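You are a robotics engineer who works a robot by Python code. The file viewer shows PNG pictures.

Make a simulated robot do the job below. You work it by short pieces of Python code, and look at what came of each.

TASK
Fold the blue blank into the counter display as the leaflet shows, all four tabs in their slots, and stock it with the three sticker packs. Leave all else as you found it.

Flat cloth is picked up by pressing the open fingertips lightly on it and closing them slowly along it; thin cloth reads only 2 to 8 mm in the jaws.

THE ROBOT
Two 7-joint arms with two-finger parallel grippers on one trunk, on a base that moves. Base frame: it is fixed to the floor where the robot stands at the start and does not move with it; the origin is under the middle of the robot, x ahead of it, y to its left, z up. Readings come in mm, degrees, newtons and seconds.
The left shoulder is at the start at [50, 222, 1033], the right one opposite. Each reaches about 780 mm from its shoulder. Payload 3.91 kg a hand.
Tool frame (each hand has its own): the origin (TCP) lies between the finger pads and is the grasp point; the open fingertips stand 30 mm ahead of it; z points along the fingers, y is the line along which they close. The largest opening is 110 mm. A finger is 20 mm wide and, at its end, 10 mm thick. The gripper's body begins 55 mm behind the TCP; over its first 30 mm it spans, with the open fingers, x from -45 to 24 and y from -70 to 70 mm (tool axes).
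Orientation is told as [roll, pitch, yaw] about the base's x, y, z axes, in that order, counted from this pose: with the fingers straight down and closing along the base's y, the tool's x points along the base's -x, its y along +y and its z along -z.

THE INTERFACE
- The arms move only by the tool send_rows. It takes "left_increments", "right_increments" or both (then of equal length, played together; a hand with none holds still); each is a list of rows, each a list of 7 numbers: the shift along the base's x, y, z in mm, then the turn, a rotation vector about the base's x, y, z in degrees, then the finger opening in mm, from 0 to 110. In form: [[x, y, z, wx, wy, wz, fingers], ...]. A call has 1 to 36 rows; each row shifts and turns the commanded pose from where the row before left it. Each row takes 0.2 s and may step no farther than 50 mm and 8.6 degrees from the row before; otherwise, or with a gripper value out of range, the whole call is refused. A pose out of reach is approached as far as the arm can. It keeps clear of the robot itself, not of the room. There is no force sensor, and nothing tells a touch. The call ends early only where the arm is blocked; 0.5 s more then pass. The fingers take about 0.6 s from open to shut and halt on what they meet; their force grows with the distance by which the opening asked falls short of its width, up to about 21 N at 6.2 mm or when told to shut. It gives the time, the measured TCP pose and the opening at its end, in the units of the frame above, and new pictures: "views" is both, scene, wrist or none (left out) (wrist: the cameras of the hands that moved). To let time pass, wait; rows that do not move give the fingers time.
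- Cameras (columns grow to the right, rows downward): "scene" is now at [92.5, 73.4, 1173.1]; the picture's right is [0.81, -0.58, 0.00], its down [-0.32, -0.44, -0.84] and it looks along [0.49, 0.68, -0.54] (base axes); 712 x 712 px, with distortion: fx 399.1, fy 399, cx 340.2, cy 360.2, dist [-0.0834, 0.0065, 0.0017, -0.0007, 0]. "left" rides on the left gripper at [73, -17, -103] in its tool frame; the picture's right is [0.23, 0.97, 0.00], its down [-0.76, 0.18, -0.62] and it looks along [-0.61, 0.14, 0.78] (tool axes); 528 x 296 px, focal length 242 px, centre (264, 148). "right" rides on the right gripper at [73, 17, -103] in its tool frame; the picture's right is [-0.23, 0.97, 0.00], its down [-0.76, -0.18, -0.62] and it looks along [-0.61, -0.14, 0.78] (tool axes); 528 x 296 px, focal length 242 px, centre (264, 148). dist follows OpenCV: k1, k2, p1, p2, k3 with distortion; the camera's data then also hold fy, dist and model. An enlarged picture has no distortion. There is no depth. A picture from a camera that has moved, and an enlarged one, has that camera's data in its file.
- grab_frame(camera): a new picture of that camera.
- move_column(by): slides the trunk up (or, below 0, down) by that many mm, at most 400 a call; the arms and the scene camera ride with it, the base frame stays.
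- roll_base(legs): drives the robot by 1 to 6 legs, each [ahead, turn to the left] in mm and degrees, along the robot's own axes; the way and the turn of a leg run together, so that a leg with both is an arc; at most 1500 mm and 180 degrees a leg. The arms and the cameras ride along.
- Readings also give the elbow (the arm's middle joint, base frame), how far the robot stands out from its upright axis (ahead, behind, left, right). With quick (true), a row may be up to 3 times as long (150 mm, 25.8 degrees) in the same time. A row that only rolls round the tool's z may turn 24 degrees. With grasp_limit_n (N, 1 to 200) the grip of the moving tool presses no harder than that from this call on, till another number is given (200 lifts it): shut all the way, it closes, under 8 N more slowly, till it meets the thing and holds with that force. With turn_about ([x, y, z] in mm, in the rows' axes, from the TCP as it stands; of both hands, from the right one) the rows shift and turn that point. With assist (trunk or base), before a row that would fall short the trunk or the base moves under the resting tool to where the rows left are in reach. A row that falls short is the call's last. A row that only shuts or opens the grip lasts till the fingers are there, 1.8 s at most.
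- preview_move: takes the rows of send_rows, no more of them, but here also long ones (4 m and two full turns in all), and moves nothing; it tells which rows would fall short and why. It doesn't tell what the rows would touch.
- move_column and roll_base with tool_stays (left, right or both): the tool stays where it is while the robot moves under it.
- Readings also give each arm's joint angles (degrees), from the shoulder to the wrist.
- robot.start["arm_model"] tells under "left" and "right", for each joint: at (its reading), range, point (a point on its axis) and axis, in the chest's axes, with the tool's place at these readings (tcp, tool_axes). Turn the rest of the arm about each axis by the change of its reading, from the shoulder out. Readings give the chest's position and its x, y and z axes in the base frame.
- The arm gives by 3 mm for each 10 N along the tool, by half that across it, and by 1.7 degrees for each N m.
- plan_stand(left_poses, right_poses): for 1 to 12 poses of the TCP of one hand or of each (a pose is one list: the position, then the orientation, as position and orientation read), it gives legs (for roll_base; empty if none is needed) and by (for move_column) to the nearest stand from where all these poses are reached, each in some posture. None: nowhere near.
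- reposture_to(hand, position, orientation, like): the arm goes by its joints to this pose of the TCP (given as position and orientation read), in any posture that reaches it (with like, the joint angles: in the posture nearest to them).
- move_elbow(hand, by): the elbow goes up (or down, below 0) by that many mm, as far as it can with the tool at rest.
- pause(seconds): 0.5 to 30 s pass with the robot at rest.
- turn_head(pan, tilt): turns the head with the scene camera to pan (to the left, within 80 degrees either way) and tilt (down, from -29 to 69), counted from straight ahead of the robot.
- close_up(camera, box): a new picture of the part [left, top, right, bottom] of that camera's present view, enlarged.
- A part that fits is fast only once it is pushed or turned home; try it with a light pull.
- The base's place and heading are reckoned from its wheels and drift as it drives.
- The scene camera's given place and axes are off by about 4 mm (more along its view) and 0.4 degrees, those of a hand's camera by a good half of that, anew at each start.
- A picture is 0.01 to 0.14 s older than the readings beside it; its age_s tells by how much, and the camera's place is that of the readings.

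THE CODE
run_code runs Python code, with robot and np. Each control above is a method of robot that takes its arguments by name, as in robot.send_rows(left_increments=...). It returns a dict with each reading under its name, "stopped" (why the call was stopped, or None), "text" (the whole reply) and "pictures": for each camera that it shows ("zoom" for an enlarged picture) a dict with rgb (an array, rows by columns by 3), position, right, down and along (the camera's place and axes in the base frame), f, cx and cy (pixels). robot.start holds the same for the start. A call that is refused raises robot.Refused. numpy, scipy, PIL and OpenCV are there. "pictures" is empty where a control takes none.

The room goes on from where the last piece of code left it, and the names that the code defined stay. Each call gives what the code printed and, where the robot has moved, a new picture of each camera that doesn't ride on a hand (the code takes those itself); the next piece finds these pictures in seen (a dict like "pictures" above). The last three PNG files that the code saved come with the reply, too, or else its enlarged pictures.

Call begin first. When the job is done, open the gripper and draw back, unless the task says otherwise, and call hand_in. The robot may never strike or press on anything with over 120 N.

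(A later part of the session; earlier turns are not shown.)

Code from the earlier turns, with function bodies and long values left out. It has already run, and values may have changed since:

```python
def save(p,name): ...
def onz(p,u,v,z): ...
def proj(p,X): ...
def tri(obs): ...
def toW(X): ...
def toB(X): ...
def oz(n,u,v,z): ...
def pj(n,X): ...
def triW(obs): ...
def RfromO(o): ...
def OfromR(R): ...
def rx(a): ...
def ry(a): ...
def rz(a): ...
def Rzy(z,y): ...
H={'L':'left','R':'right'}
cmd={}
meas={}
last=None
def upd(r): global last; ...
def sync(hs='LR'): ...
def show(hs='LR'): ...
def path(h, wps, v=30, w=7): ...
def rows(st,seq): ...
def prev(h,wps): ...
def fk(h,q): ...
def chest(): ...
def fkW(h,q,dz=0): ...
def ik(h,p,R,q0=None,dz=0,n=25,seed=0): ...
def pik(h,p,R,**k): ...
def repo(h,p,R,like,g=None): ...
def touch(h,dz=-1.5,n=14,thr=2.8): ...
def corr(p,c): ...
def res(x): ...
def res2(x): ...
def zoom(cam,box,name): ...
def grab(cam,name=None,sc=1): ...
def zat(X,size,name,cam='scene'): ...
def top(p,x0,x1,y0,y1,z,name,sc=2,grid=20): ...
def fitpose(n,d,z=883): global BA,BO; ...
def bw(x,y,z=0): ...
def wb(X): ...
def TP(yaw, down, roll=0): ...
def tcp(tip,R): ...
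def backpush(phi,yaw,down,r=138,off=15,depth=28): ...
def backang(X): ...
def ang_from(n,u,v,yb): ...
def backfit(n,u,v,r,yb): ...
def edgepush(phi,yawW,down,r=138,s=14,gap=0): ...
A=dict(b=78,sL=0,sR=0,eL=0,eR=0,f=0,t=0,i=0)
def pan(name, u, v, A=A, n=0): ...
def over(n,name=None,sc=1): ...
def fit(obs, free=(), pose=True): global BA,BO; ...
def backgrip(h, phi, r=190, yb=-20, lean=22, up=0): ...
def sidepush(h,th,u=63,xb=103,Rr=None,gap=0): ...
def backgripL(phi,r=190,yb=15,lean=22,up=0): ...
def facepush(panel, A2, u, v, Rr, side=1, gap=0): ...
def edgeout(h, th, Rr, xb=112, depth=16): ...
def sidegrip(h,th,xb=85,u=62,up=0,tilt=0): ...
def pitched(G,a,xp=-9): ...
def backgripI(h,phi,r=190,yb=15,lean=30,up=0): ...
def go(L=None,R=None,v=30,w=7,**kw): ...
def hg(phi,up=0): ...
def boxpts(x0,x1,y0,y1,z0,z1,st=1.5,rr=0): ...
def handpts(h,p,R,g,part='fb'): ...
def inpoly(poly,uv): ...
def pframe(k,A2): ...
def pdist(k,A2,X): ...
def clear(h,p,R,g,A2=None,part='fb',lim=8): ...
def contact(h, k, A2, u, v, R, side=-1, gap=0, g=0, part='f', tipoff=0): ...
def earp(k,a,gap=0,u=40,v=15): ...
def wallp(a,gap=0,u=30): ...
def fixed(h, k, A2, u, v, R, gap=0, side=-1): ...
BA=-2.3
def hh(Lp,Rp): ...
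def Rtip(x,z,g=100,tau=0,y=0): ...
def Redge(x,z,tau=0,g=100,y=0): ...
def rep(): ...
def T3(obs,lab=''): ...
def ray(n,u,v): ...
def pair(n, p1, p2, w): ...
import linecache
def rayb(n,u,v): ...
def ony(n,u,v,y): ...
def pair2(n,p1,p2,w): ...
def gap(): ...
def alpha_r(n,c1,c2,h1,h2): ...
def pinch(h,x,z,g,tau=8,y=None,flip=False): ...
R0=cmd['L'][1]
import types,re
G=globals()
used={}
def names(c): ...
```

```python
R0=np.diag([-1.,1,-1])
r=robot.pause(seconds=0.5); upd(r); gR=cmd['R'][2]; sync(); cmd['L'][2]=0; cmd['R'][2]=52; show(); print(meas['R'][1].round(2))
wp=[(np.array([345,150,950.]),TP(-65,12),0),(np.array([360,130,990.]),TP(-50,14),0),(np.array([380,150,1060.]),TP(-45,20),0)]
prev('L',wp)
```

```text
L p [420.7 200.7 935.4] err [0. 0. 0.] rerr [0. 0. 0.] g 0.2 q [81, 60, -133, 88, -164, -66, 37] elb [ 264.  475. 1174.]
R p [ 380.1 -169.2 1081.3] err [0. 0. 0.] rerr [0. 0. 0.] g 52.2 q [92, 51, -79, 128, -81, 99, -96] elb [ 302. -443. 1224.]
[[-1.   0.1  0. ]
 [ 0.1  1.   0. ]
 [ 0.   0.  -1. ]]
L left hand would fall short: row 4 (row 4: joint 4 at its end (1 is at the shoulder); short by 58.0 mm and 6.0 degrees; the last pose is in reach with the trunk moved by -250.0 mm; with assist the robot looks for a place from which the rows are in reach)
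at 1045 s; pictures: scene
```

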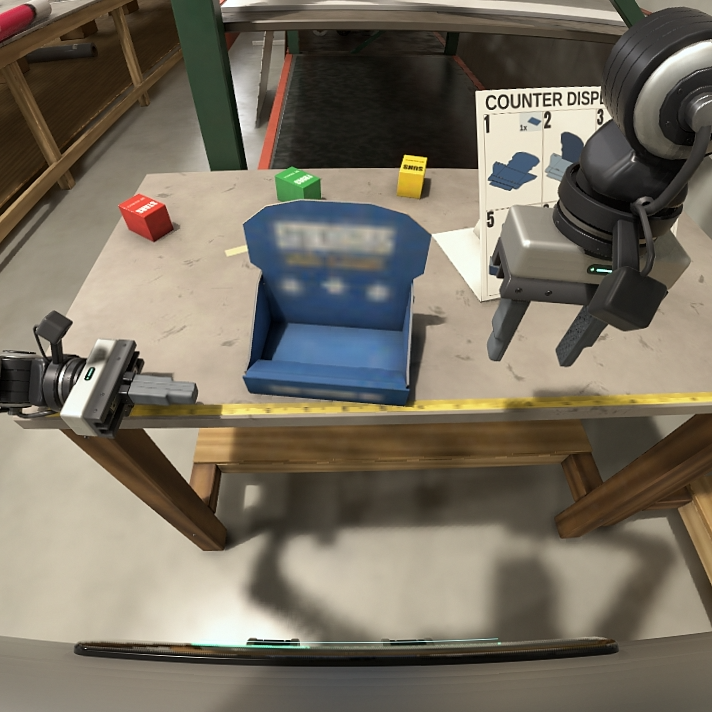

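```python
wp=[(np.array([350,160,950.]),TP(-67,12),0),(np.array([400,170,1000.]),TP(-62,16),0),(np.array([450,210,1060.]),TP(-60,25),0)]
go(L=wp,v=25)
wR=pinch('R',37,36,52); wL=pinch('L',30,36,52)
oR=pik('R',[390,-170,1070],wR[1],q0=np.array([81, 22, -98, 95, 89, -81, -12.]))
oL=pik('L',[410,240,1060],wL[1],q0=np.array([82, 27, -99, 95, 89, -82, -27.]))
```

```text
L left hand would fall short: row 5, 6 (row 5: joint 3, 5 at its end (1 is at the shoulder); short by 23.0 mm and 2.0 degrees; another posture of the arm reaches the last pose; with assist the robot looks for a place from which the rows are in reach)
Traceback (most recent call last):
  File "code160", line 2, in <module>
    go(L=wp,v=25)
    ~~^^^^^^^^^^^
  File "code94", line 9, in go
    if 'every row is in reach' not in t: print(h,t); raise RuntimeError('preview')
                                                     ^^^^^^^^^^^^^^^^^^^^^^^^^^^^^
RuntimeError: preview
at 1045 s; pictures: scene
```

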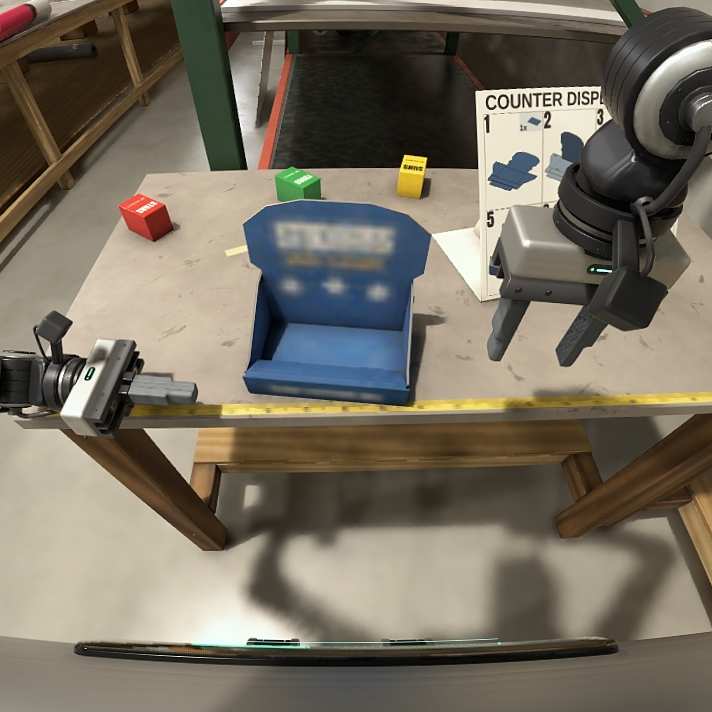

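```python
go(L=[(np.array([345,150,950.]),TP(-65,12),0),(np.array([365,110,975.]),TP(-48,14),0)],v=25)
prev('L',[(np.array([430,130,1030.]),TP(-45,20),0),(np.array([450,200,1070.]),TP(-40,40),0)])
```

```text
L p [364.4 107.5 973.6] err [-0.6 -2.5 -1.4] rerr [ 0.  -0.  -0.2] g 0.2 q [52, 73, -108, 140, -60, -32, -71] elb [ 185.  502. 1141.]
L every row is in reach
at 1047 s; pictures: scene
```

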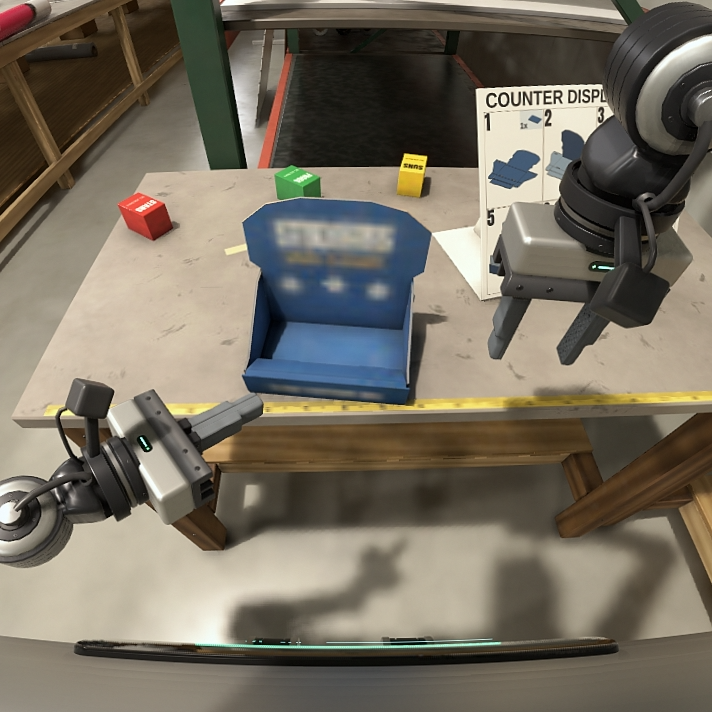

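```python
go(L=[(np.array([430,130,1030.]),TP(-45,20),0),(np.array([450,210,1075.]),TP(-40,40),0)],v=30)
wR=pinch('R',37,36,52); wL=pinch('L',30,36,52)
oR=pik('R',[390,-170,1075],wR[1],q0=np.array([81, 22, -98, 95, 89, -81, -12.]))
oL=pik('L',[410,250,1075],wL[1],q0=np.array([82, 27, -99, 95, 89, -82, -27.]))
repo('L',[410,250,1075],wL[1],oL[0][1])
repo('R',[390,-170,1075],wR[1],oR[0][1])
```

```text
L p [ 449.6  206.7 1073.1] err [-0.4 -3.3 -1.9] rerr [ 0.3  0.  -0.4] g 0.2 q [117, 85, -121, 138, 72, -37, -160] elb [ 147.  516. 1222.]
R margin 23 [108, 49, -99, 121, 110, -90, -14] elb [ 299. -437. 1271.]
L margin 19 [108, 62, -101, 118, 106, -96, -40] elb [ 257.  473. 1257.]
L p [ 410.1  249.8 1074.8] err [ 0.1 -0.2 -0.2] rerr [-0.3  0.1  0. ] g 0.2 q [110, 62, -103, 117, 107, -95, -40] elb [ 256.  473. 1262.]
R p [ 390.6 -170.  1075. ] err [ 0.6 -0.   0. ] rerr [ 0.2  0.2 -0.1] g 52.2 q [106, 49, -99, 121, 109, -89, -14] elb [ 299. -438. 1271.]
at 1057 s; pictures: scene
```

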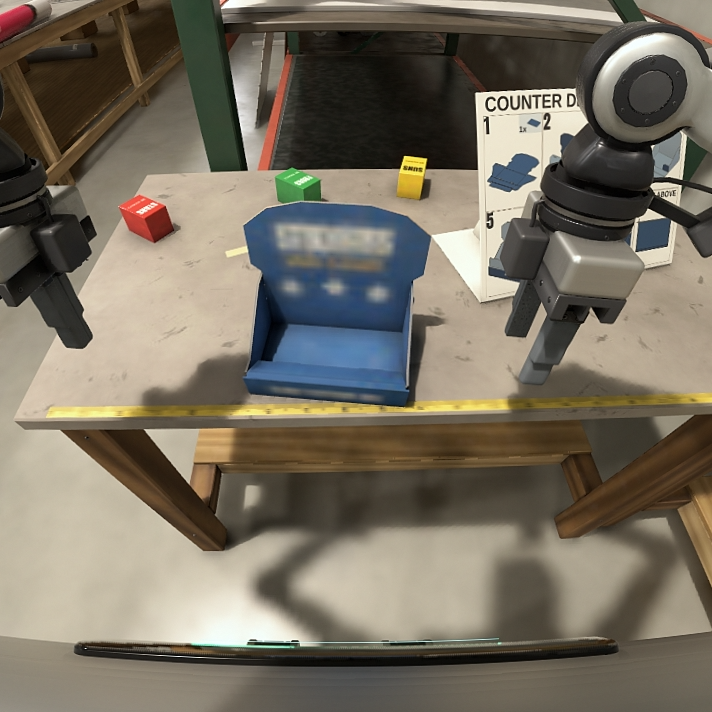

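```python
go(R=[pinch('R',30,110,56)],v=25)
go(L=[pinch('L',30,130,56,y=110)],v=25)
go(R=[pinch('R',37,45,56)],v=12)
prev('L',[pinch('L',34,90,56),pinch('L',37,45,56)])
grab('right','r1',2); grab('left','l1',2); zat(bw(20,0,40),330,'z1')
```

```text
R p [ 441.4  -50.9 1022.5] err [-0.8 -0.5 -1.6] rerr [ 0.1  0.3 -0.1] g 56.6 q [98, 23, -101, 100, 104, -82, -10] elb [ 379. -324. 1252.]
L p [ 462.3  123.1 1044.7] err [ 2.  -1.6  0.6] rerr [ 0.1  0.3 -0.2] g 55.5 q [101, 35, -100, 102, 105, -89, -30] elb [ 358.  376. 1258.]
R p [449.1 -51.6 959.5] err [-0.1 -0.5  0.4] rerr [ 0.2  0.2 -0.1] g 56.6 q [93, 22, -105, 98, 99, -77, -11] elb [ 383. -318. 1220.]
L every row is in reach
at 1062 s; pictures: scene, r1.png, l1.png, z1.png
```

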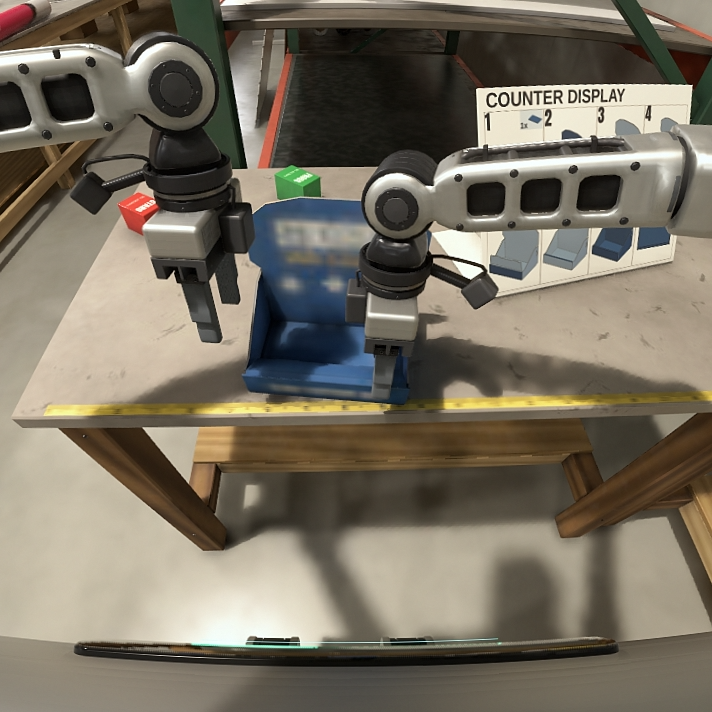

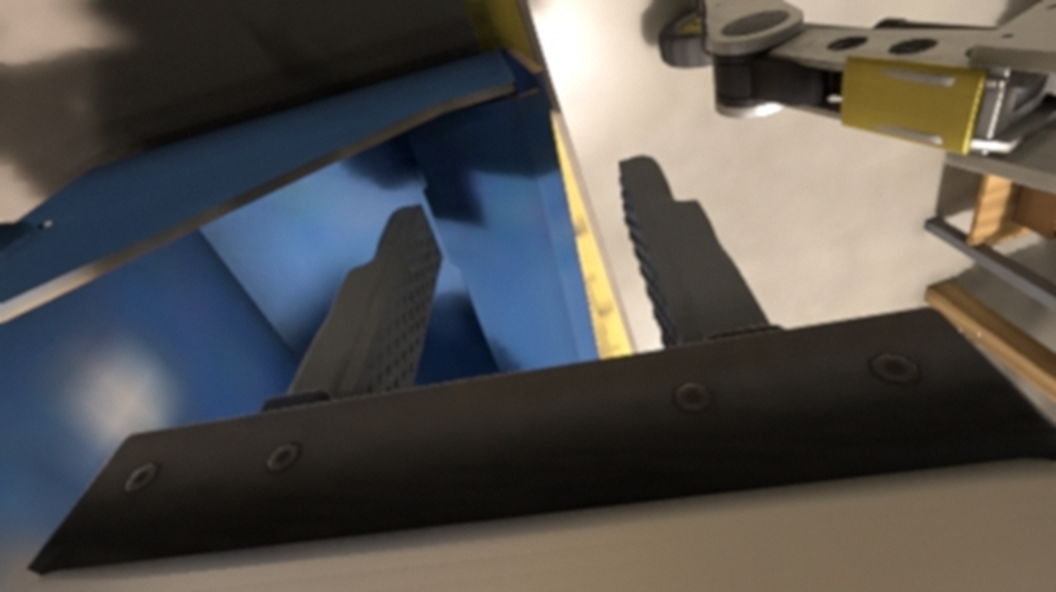

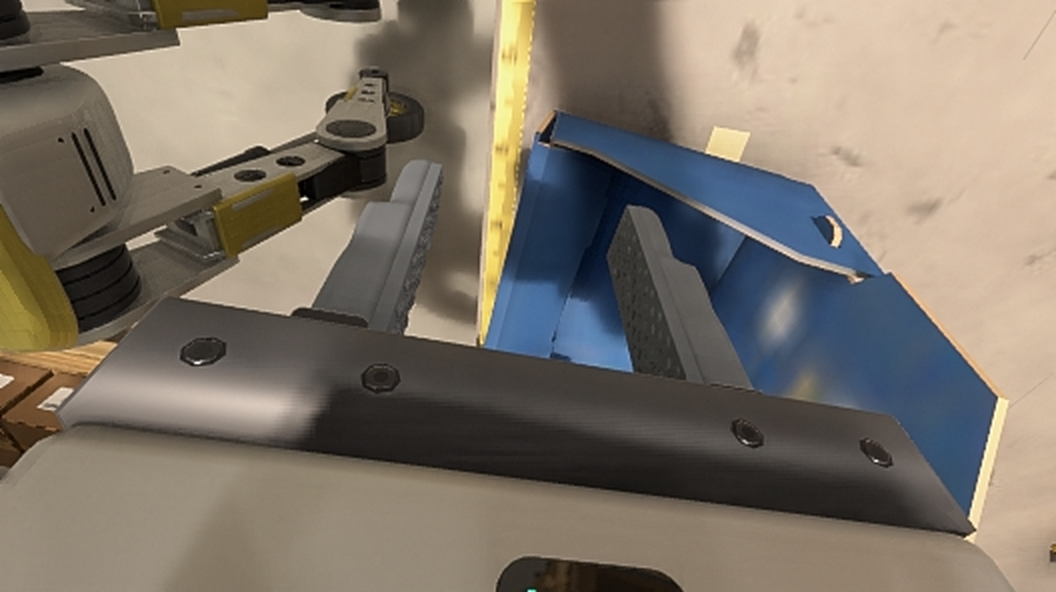

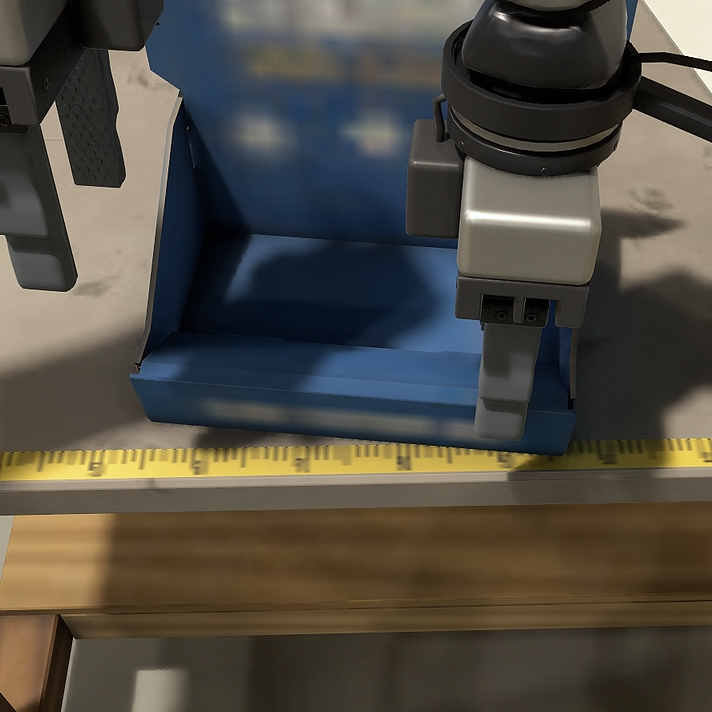

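```python
def repp(h):
    p,R_=meas[h][:2]; g=last[H[h]+'_gripper_width']; sg=np.sign((rz(-BA)@R_[:,1])[0])
    e=wb(p+30*R_[:,2]+sg*g/2*R_[:,1]); print(h,'rear edge',e.round(1),'g',g,'cmd g',cmd[h][2],'err',(rz(-BA)@(p-cmd[h][0])).round(1))
print(type(last))
go(R=[pinch('R',34.5,29,50)],v=5,quiet=True); repp('R')
for x_,z_,g_ in [(34.5,23,44),(34.5,18,40),(32,14,36.5)]:
    go(R=[pinch('R',x_,z_,g_)],v=2,quiet=True); repp('R')
grab('right','r1',2); grab('left','l1',2); zat(bw(20,0,40),330,'z1')
```

```text
<class 'dict'>
R rear edge [ 34.1 -65.8  29.5] g 50.4 cmd g 50 err [-0.5  0.1  0.6]
R rear edge [ 33.7 -66.7  23.1] g 44.5 cmd g 44 err [-1.  -0.8  0.1]
R rear edge [ 33.9 -66.2  18.5] g 40.4 cmd g 40 err [-0.6 -0.3  0.6]
R rear edge [ 29.4 -66.5  15.5] g 34.6 cmd g 36.5 err [-1.6 -0.5  1.4]
at 1066 s; pictures: scene, r1.png, l1.png, z1.png
```

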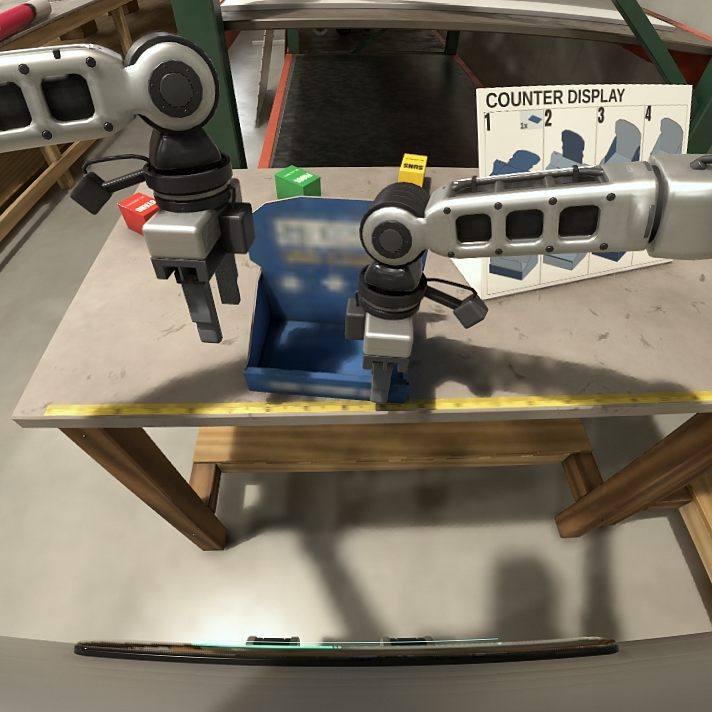

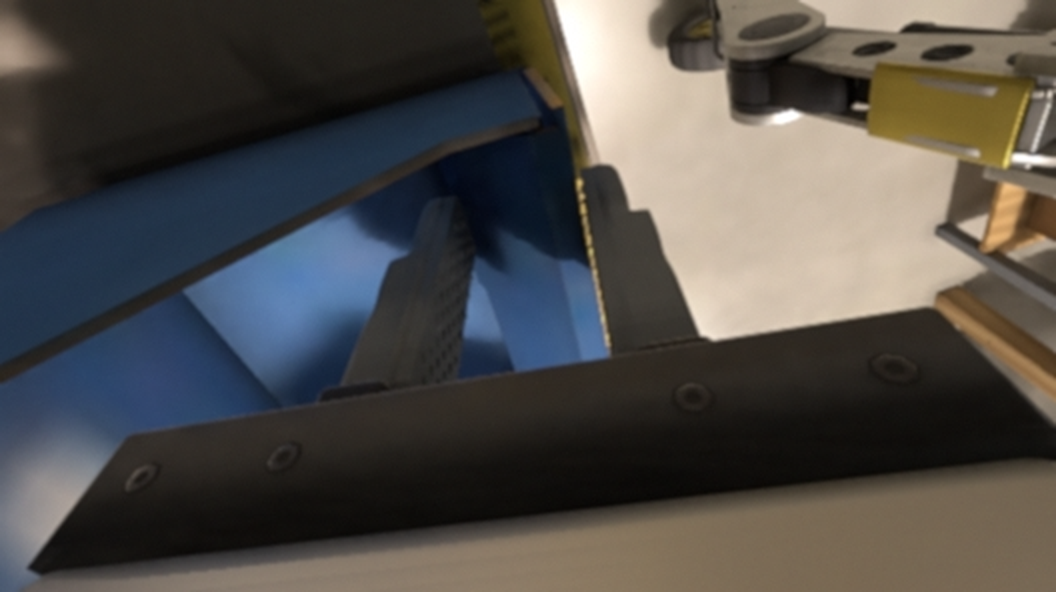

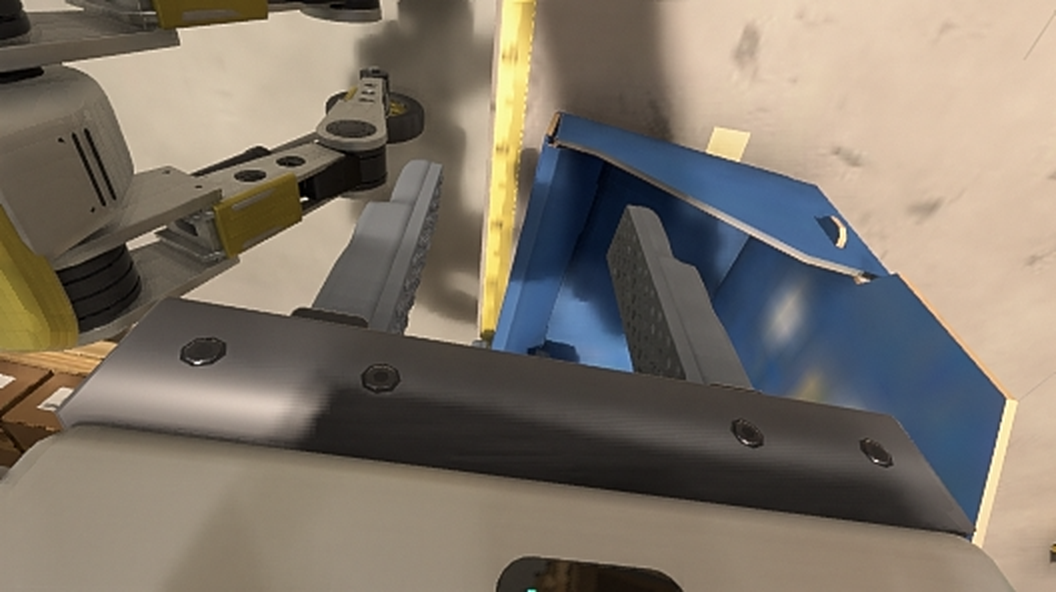

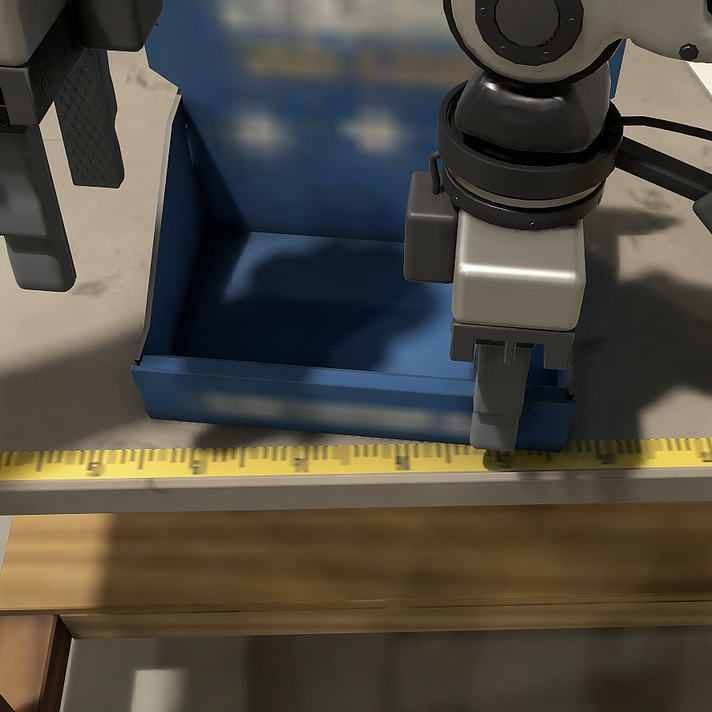

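```python
for x_,z_,g_ in [(30.5,11,33),(27.5,8.5,29.5)]:
    go(R=[pinch('R',x_,z_,g_)],v=2,quiet=True); repp('R')
r=robot.pause(seconds=0.6); upd(r); repp('R')
grab('right','r1',2); zoom('right',[190,40,350,130],'r2'); zat(bw(20,0,40),330,'z1')
```

```text
R rear edge [ 28.8 -66.1  12.2] g 32.7 cmd g 33 err [-1.5 -0.2  1.2]
R rear edge [ 27.3 -67.6   9.9] g 29.3 cmd g 29.5 err [-0.1 -1.6  1.3]
R rear edge [ 29.  -67.7   9.3] g 32.2 cmd g 29.5 err [ 0.1 -1.7  0.9]
at 1069 s; pictures: scene, r1.png, r2.png, z1.png
```

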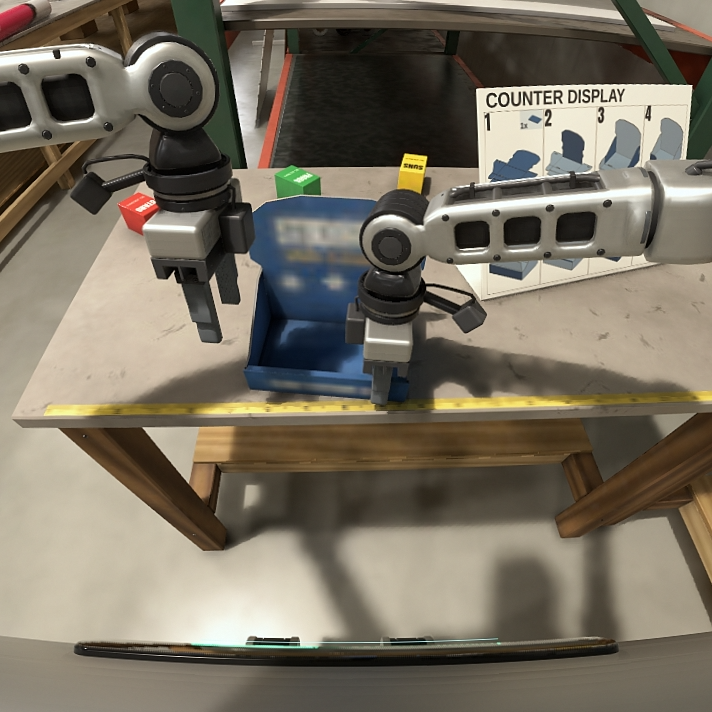

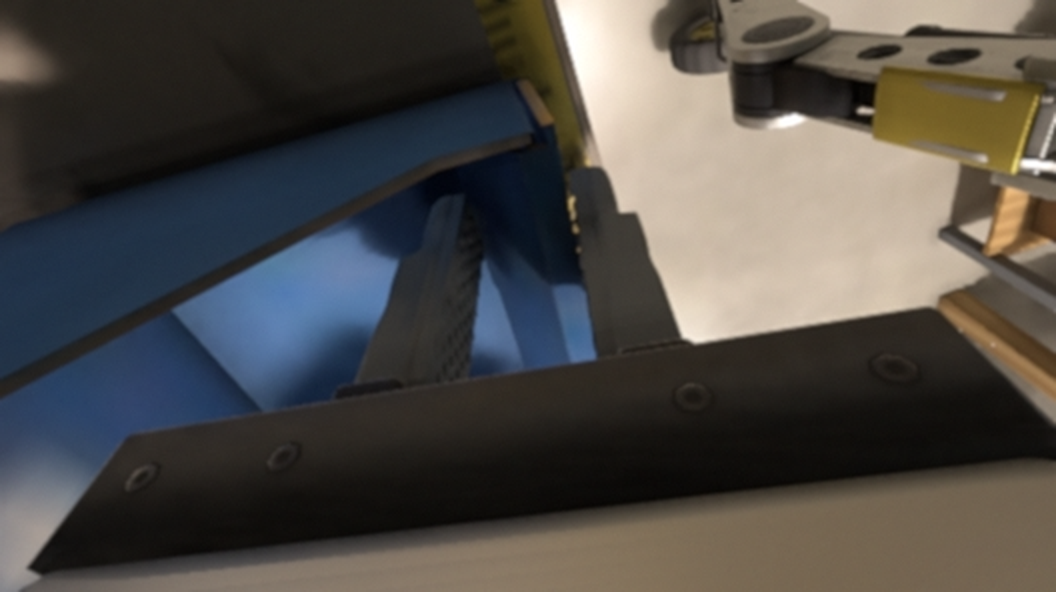

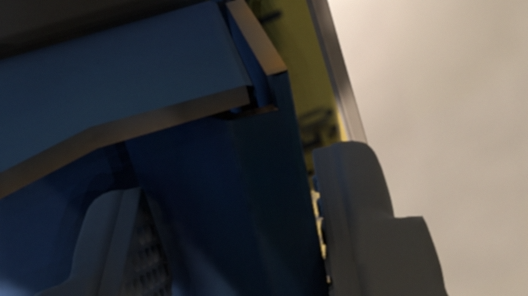

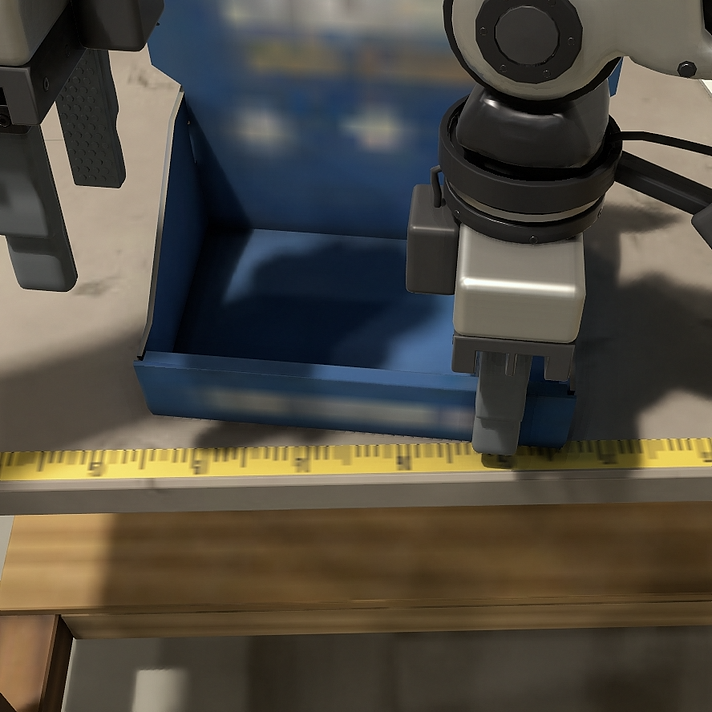

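```python
pR=cmd['R'][0].copy(); RR=cmd['R'][1].copy()
go(R=[(pR,RR,24)],quiet=True); repp('R')
r=robot.pause(seconds=1); upd(r); repp('R')
go(R=[(pR,RR,12)],quiet=True); repp('R')
r=robot.pause(seconds=2); upd(r); repp('R')
grab('right','r1',2); grab('left','l1',2); zat(bw(20,0,40),330,'z1')
```

```text
R rear edge [ 27.  -67.7  10.3] g 27.4 cmd g 24 err [ 0.2 -1.6  1.5]
R rear edge [ 26.9 -67.5  10.5] g 27.4 cmd g 24 err [ 0.1 -1.6  1.7]
R rear edge [ 26.9 -67.4  11.3] g 25.6 cmd g 12 err [ 0.7 -1.4  2.3]
R rear edge [ 26.7 -67.4  11.3] g 25.7 cmd g 12 err [ 0.5 -1.3  2.3]
at 1073 s; pictures: scene, r1.png, l1.png, z1.png
```

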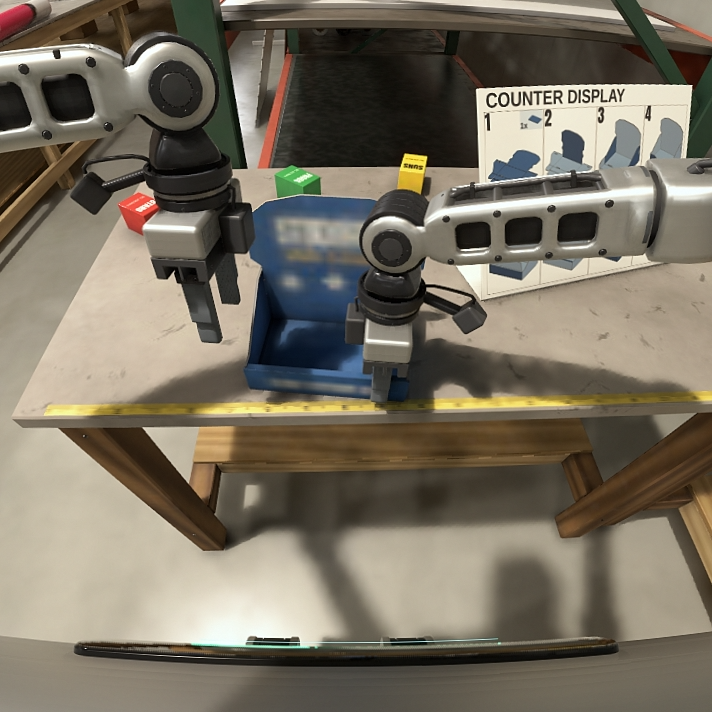

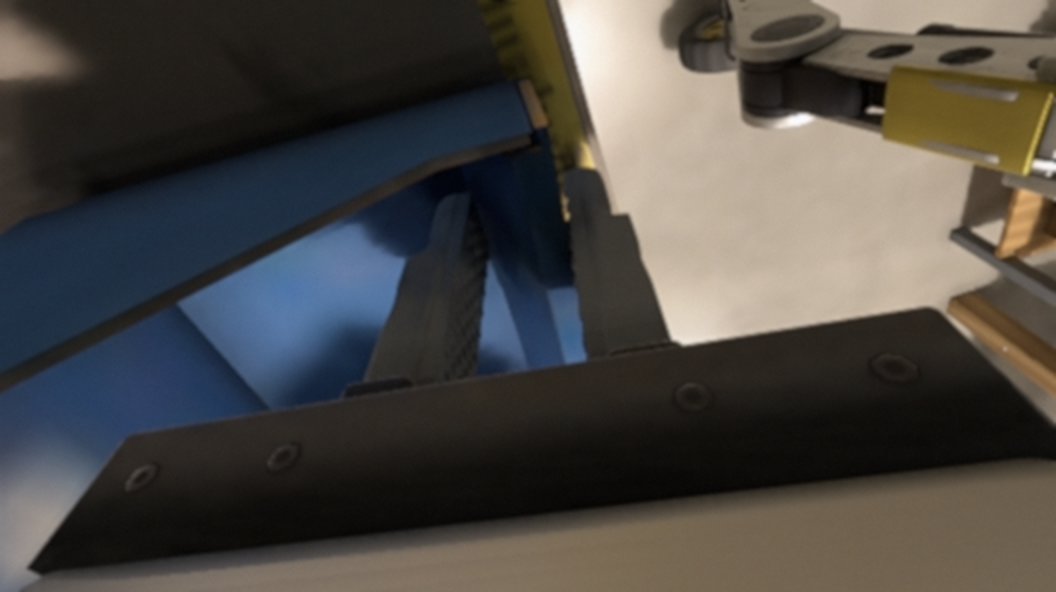

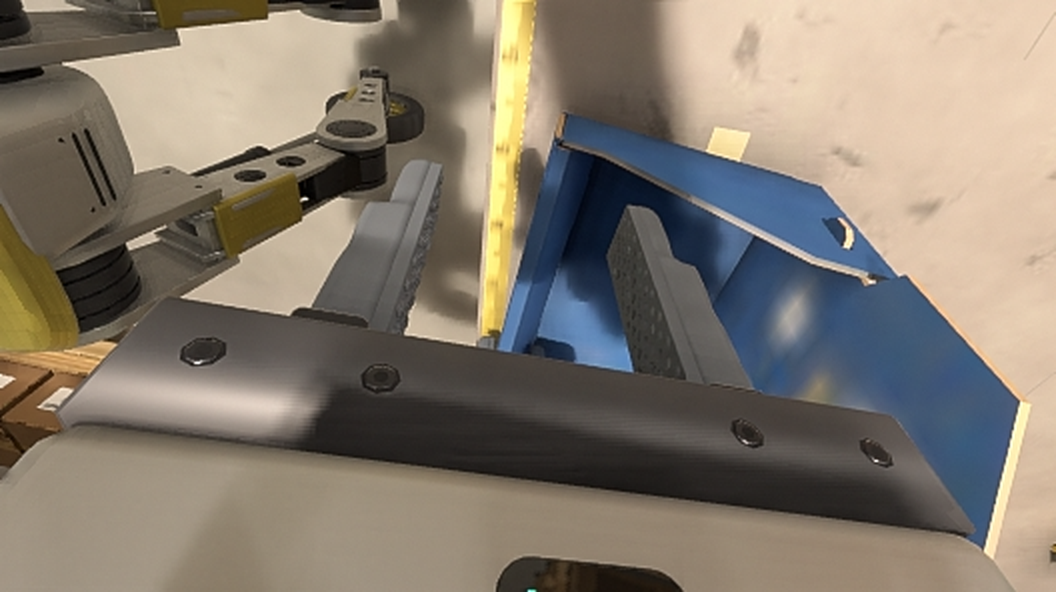

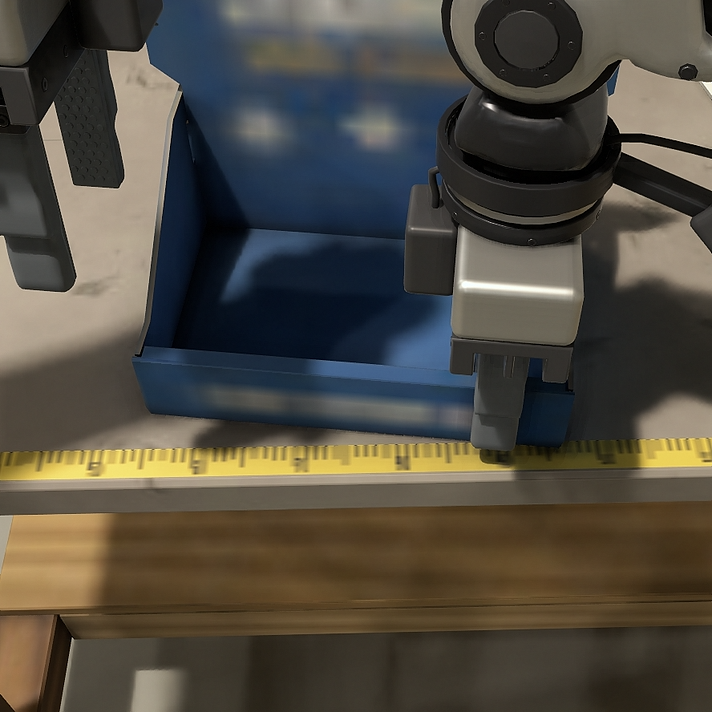

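```python
A.update(f=91,t=97,i=60)
fit([('z1','f',43,102,132,357,-1.15),('z1','f',0,102,150,413,-1.15),('z1','f',0,-102,563,448,-1.15),('z1','f',43,-102,574,392,-1.15),('z1','b',110,113,148,72),('z1','fl',130,100,205,228)],pose=True)
repp('R')
go(L=[pinch('L',30,100,50,y=72)],v=15)
go(L=[pinch('L',31,45,46)],v=10)
go(L=[pinch('L',30,12,42)],v=6); repp('L'); repp('R')
grab('left','l1',2); zat(bw(20,0,40),330,'z1')
```

```text
BO [447.2  16.2 880.5] BA -5.39 {'b': 88.4, 'sL': 90, 'sR': 90, 'eL': 86.3, 'eR': 89.0, 'f': 91, 't': 97, 'i': 60} res [ 0.8  3.2 -0.   1.5 -0.6 -1.  -0.1  1.2  0.2 -3.3 -0.3 -2.2]
R rear edge [ 21.5 -68.4  11.3] g 25.7 cmd g 12 err [ 0.5 -1.4  2.3]
L p [ 464.2   87.4 1013.7] err [0.8 0.3 0. ] rerr [ 0.   0.2 -0.2] g 50.5 q [98, 28, -102, 99, 103, -85, -27] elb [ 373.  342. 1242.]
L p [465.5  81.4 958.2] err [-0.3  0.6 -0.2] rerr [ 0.2  0.3 -0.2] g 45.2 q [90, 26, -104, 96, 96, -79, -27] elb [ 383.  335. 1217.]
L p [468.1  80.4 925.3] err [ 1.4 -0.3  0.2] rerr [ 0.2  0.3 -0.2] g 41.6 q [86, 25, -106, 93, 93, -77, -28] elb [ 378.  329. 1202.]
L rear edge [31.  65.8 12.1] g 41.6 cmd g 42 err [ 1.4 -0.2  0.2]
R rear edge [ 21.1 -68.6  11.5] g 23.5 cmd g 12 err [ 1.1 -1.5  2.4]
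at 1077 s; pictures: scene, l1.png, z1.png
```

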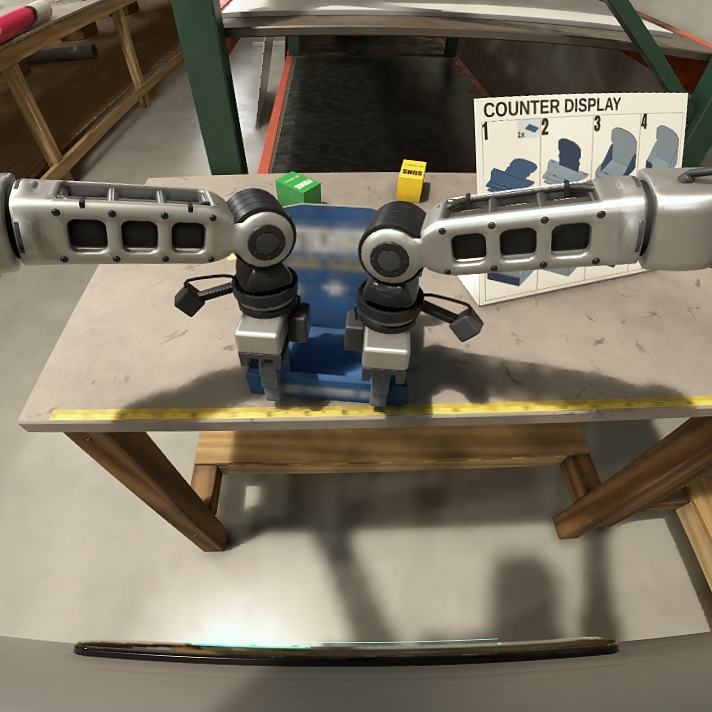

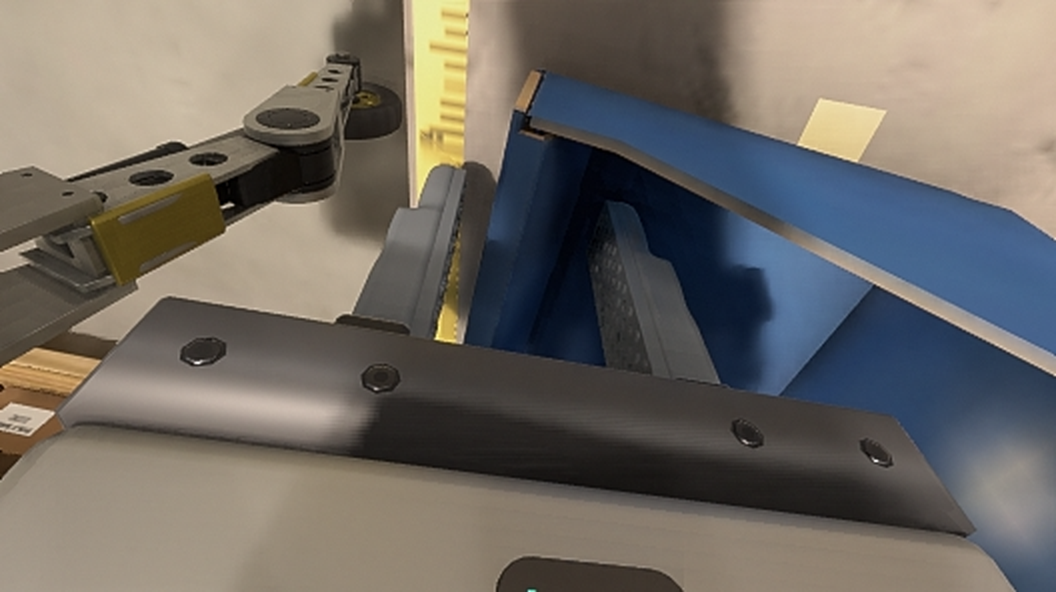

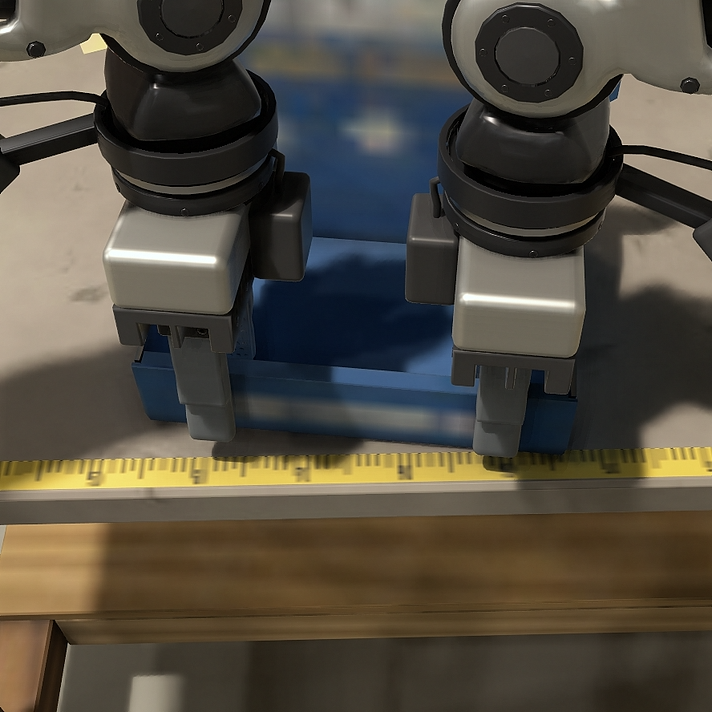

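```python
pL,RLp,_=pinch('L',20.3,8.5,24)
go(L=[(pL,RLp,33)],v=3,quiet=True); repp('L'); repp('R')
go(L=[(pL,RLp,22)],quiet=True); repp('L'); repp('R')
go(L=[(pL,RLp,5)],R=[(cmd['R'][0],RR,5)],quiet=True); repp('L'); repp('R')
r=robot.pause(seconds=2); upd(r); repp('L'); repp('R')
grab('left','l1',2); grab('right','r1',2); zat(bw(20,0,40),330,'z1')
```

```text
L rear edge [26.8 65.8  8.5] g 32.4 cmd g 33 err [ 2.2 -0.2  0.5]
R rear edge [ 21.2 -68.5  11.5] g 23.5 cmd g 12 err [ 1.1 -1.4  2.4]
L rear edge [20.6 65.6  9.2] g 23.6 cmd g 22 err [ 0.3 -0.4  0.6]
R rear edge [ 19.9 -68.4  12.1] g 21.3 cmd g 12 err [ 1.  -1.3  2.8]
L rear edge [14.5 65.3 10.3] g 11.5 cmd g 5 err [-0.2 -0.7  0.9]
R rear edge [ 14.6 -68.6  12.5] g 11.2 cmd g 5 err [ 0.9 -1.5  2.7]
L rear edge [15.1 65.1 10.5] g 11.6 cmd g 5 err [ 0.3 -0.7  1.1]
R rear edge [ 15.1 -68.6  12.7] g 11.1 cmd g 5 err [ 1.4 -1.5  2.9]
at 1083 s; pictures: scene, l1.png, r1.png, z1.png
```

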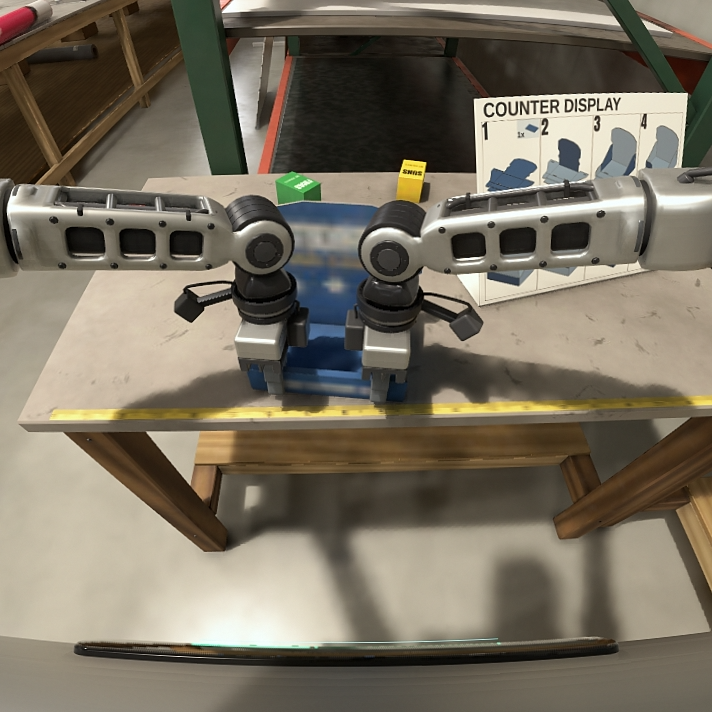

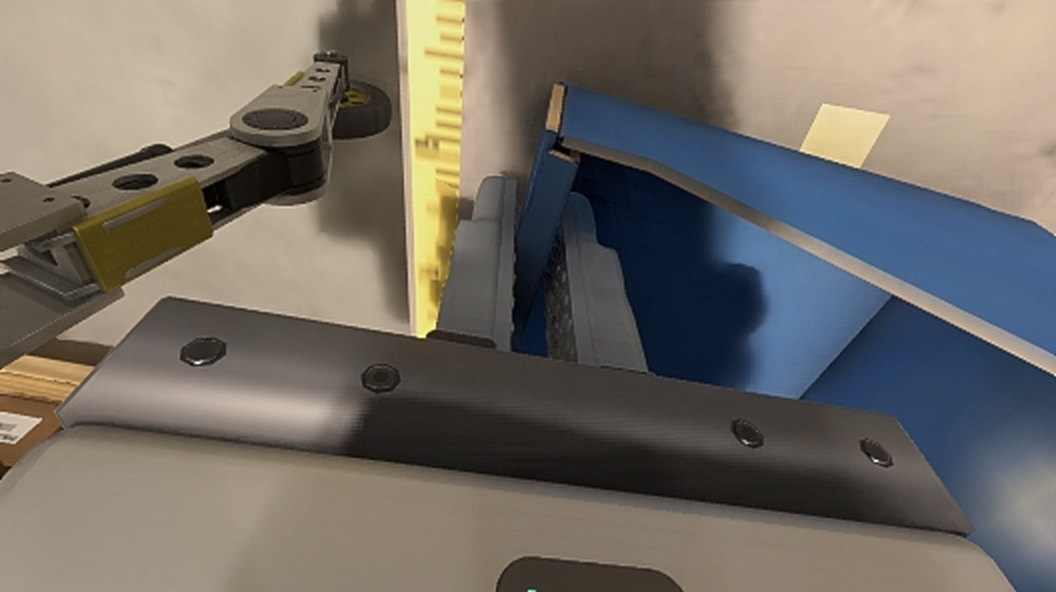

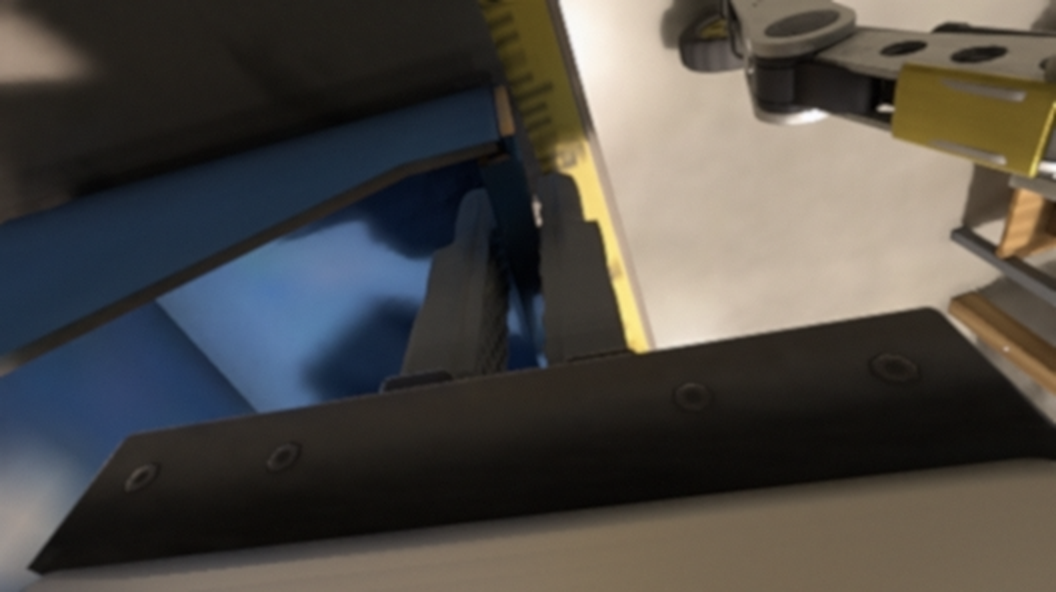

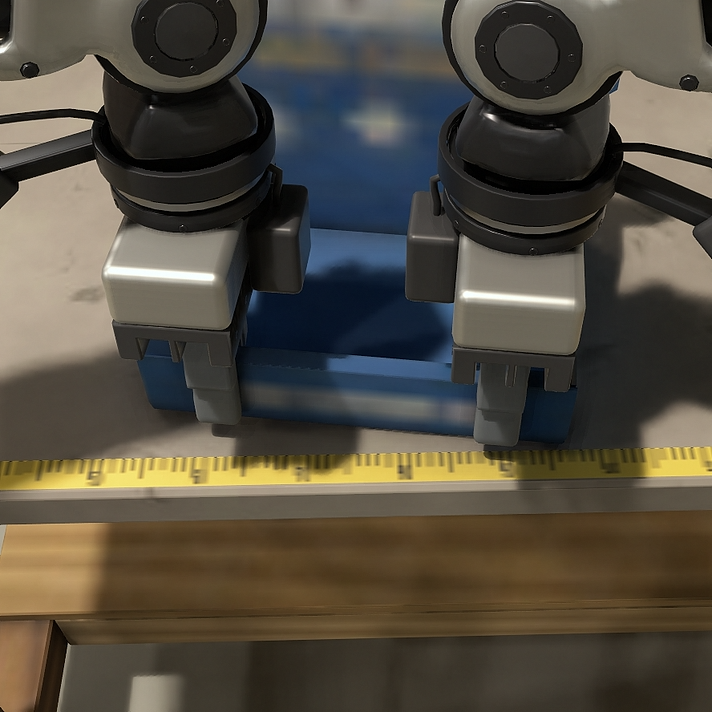

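```python
zoom('left',[235,55,325,105],'l2'); zoom('right',[205,55,295,105],'r2')
for lab,u,v,y in []: pass
```

```text
at 1083 s; pictures: l2.png, r2.png
```

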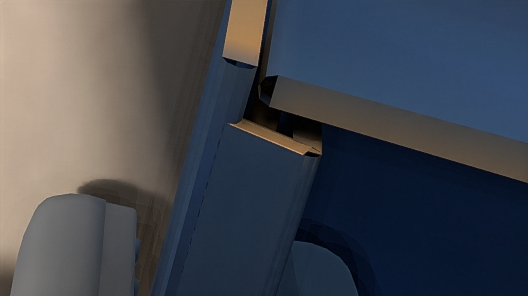

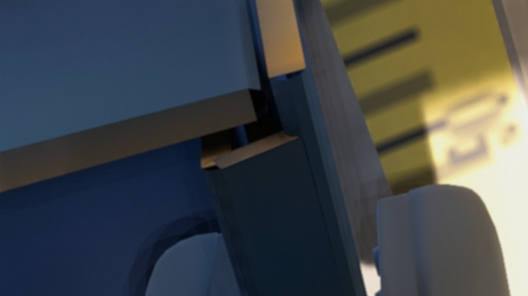

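```python
def slope(n,a,b,y):
    p1=ony(n,*a,y); p2=ony(n,*b,y); d=p2-p1; print(n,p1.round(1),p2.round(1),'len',round(np.hypot(d[0],d[2]),1),'elev',round(np.degrees(np.arctan2(d[2],d[0])),1))
slope('l2',(229,123),(305,156),98); slope('l2',(270,105),(528,178),100)
slope('r2',(298,137),(221,169),-98); slope('r2',(256,121),(60,174),-100)
```

```text
l2 [10.3 98.  35. ] [16.6 98.  37.5] len 6.8 elev 21.7
l2 [ 13.1 100.   34.3] [ 34.2 100.   35. ] len 21.1 elev 1.7
r2 [  8.  -98.   36.6] [ 14.5 -98.   38.6] len 6.9 elev 17.0
r2 [  10.9 -100.    36. ] [  27.4 -100.    35.2] len 16.5 elev -2.5
at 1083 s; pictures: none, as the robot has not moved
```

```python
pL=cmd['L'][0].copy(); pR=cmd['R'][0].copy()
go(L=[(pL,RLp,5)]*2,R=[(pR,RR,5)]*2,quiet=True,grasp_limit_n=9); repp('L'); repp('R')
go(L=[(pL+[0,0,-4],RLp,5)],R=[(pR+[0,0,-4],RR,5)],v=1,quiet=True,tol=14); repp('L'); repp('R')
zoom('left',[235,55,325,105],'l2'); zoom('right',[205,55,295,105],'r2')
```

```text
L rear edge [15.9 66.3  9.9] g 12.5 cmd g 5 err [1.  0.4 0.6]
R rear edge [ 15.4 -67.2  11.5] g 11.9 cmd g 5 err [ 1.4 -0.1  1.7]
L rear edge [15.5 65.9  8.6] g 12.6 cmd g 5 err [ 0.3 -0.   3.2]
R rear edge [ 13.9 -68.4  10.5] g 11.9 cmd g 5 err [-0.1 -1.3  4.7]
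at 1084 s; pictures: scene, l2.png, r2.png
```

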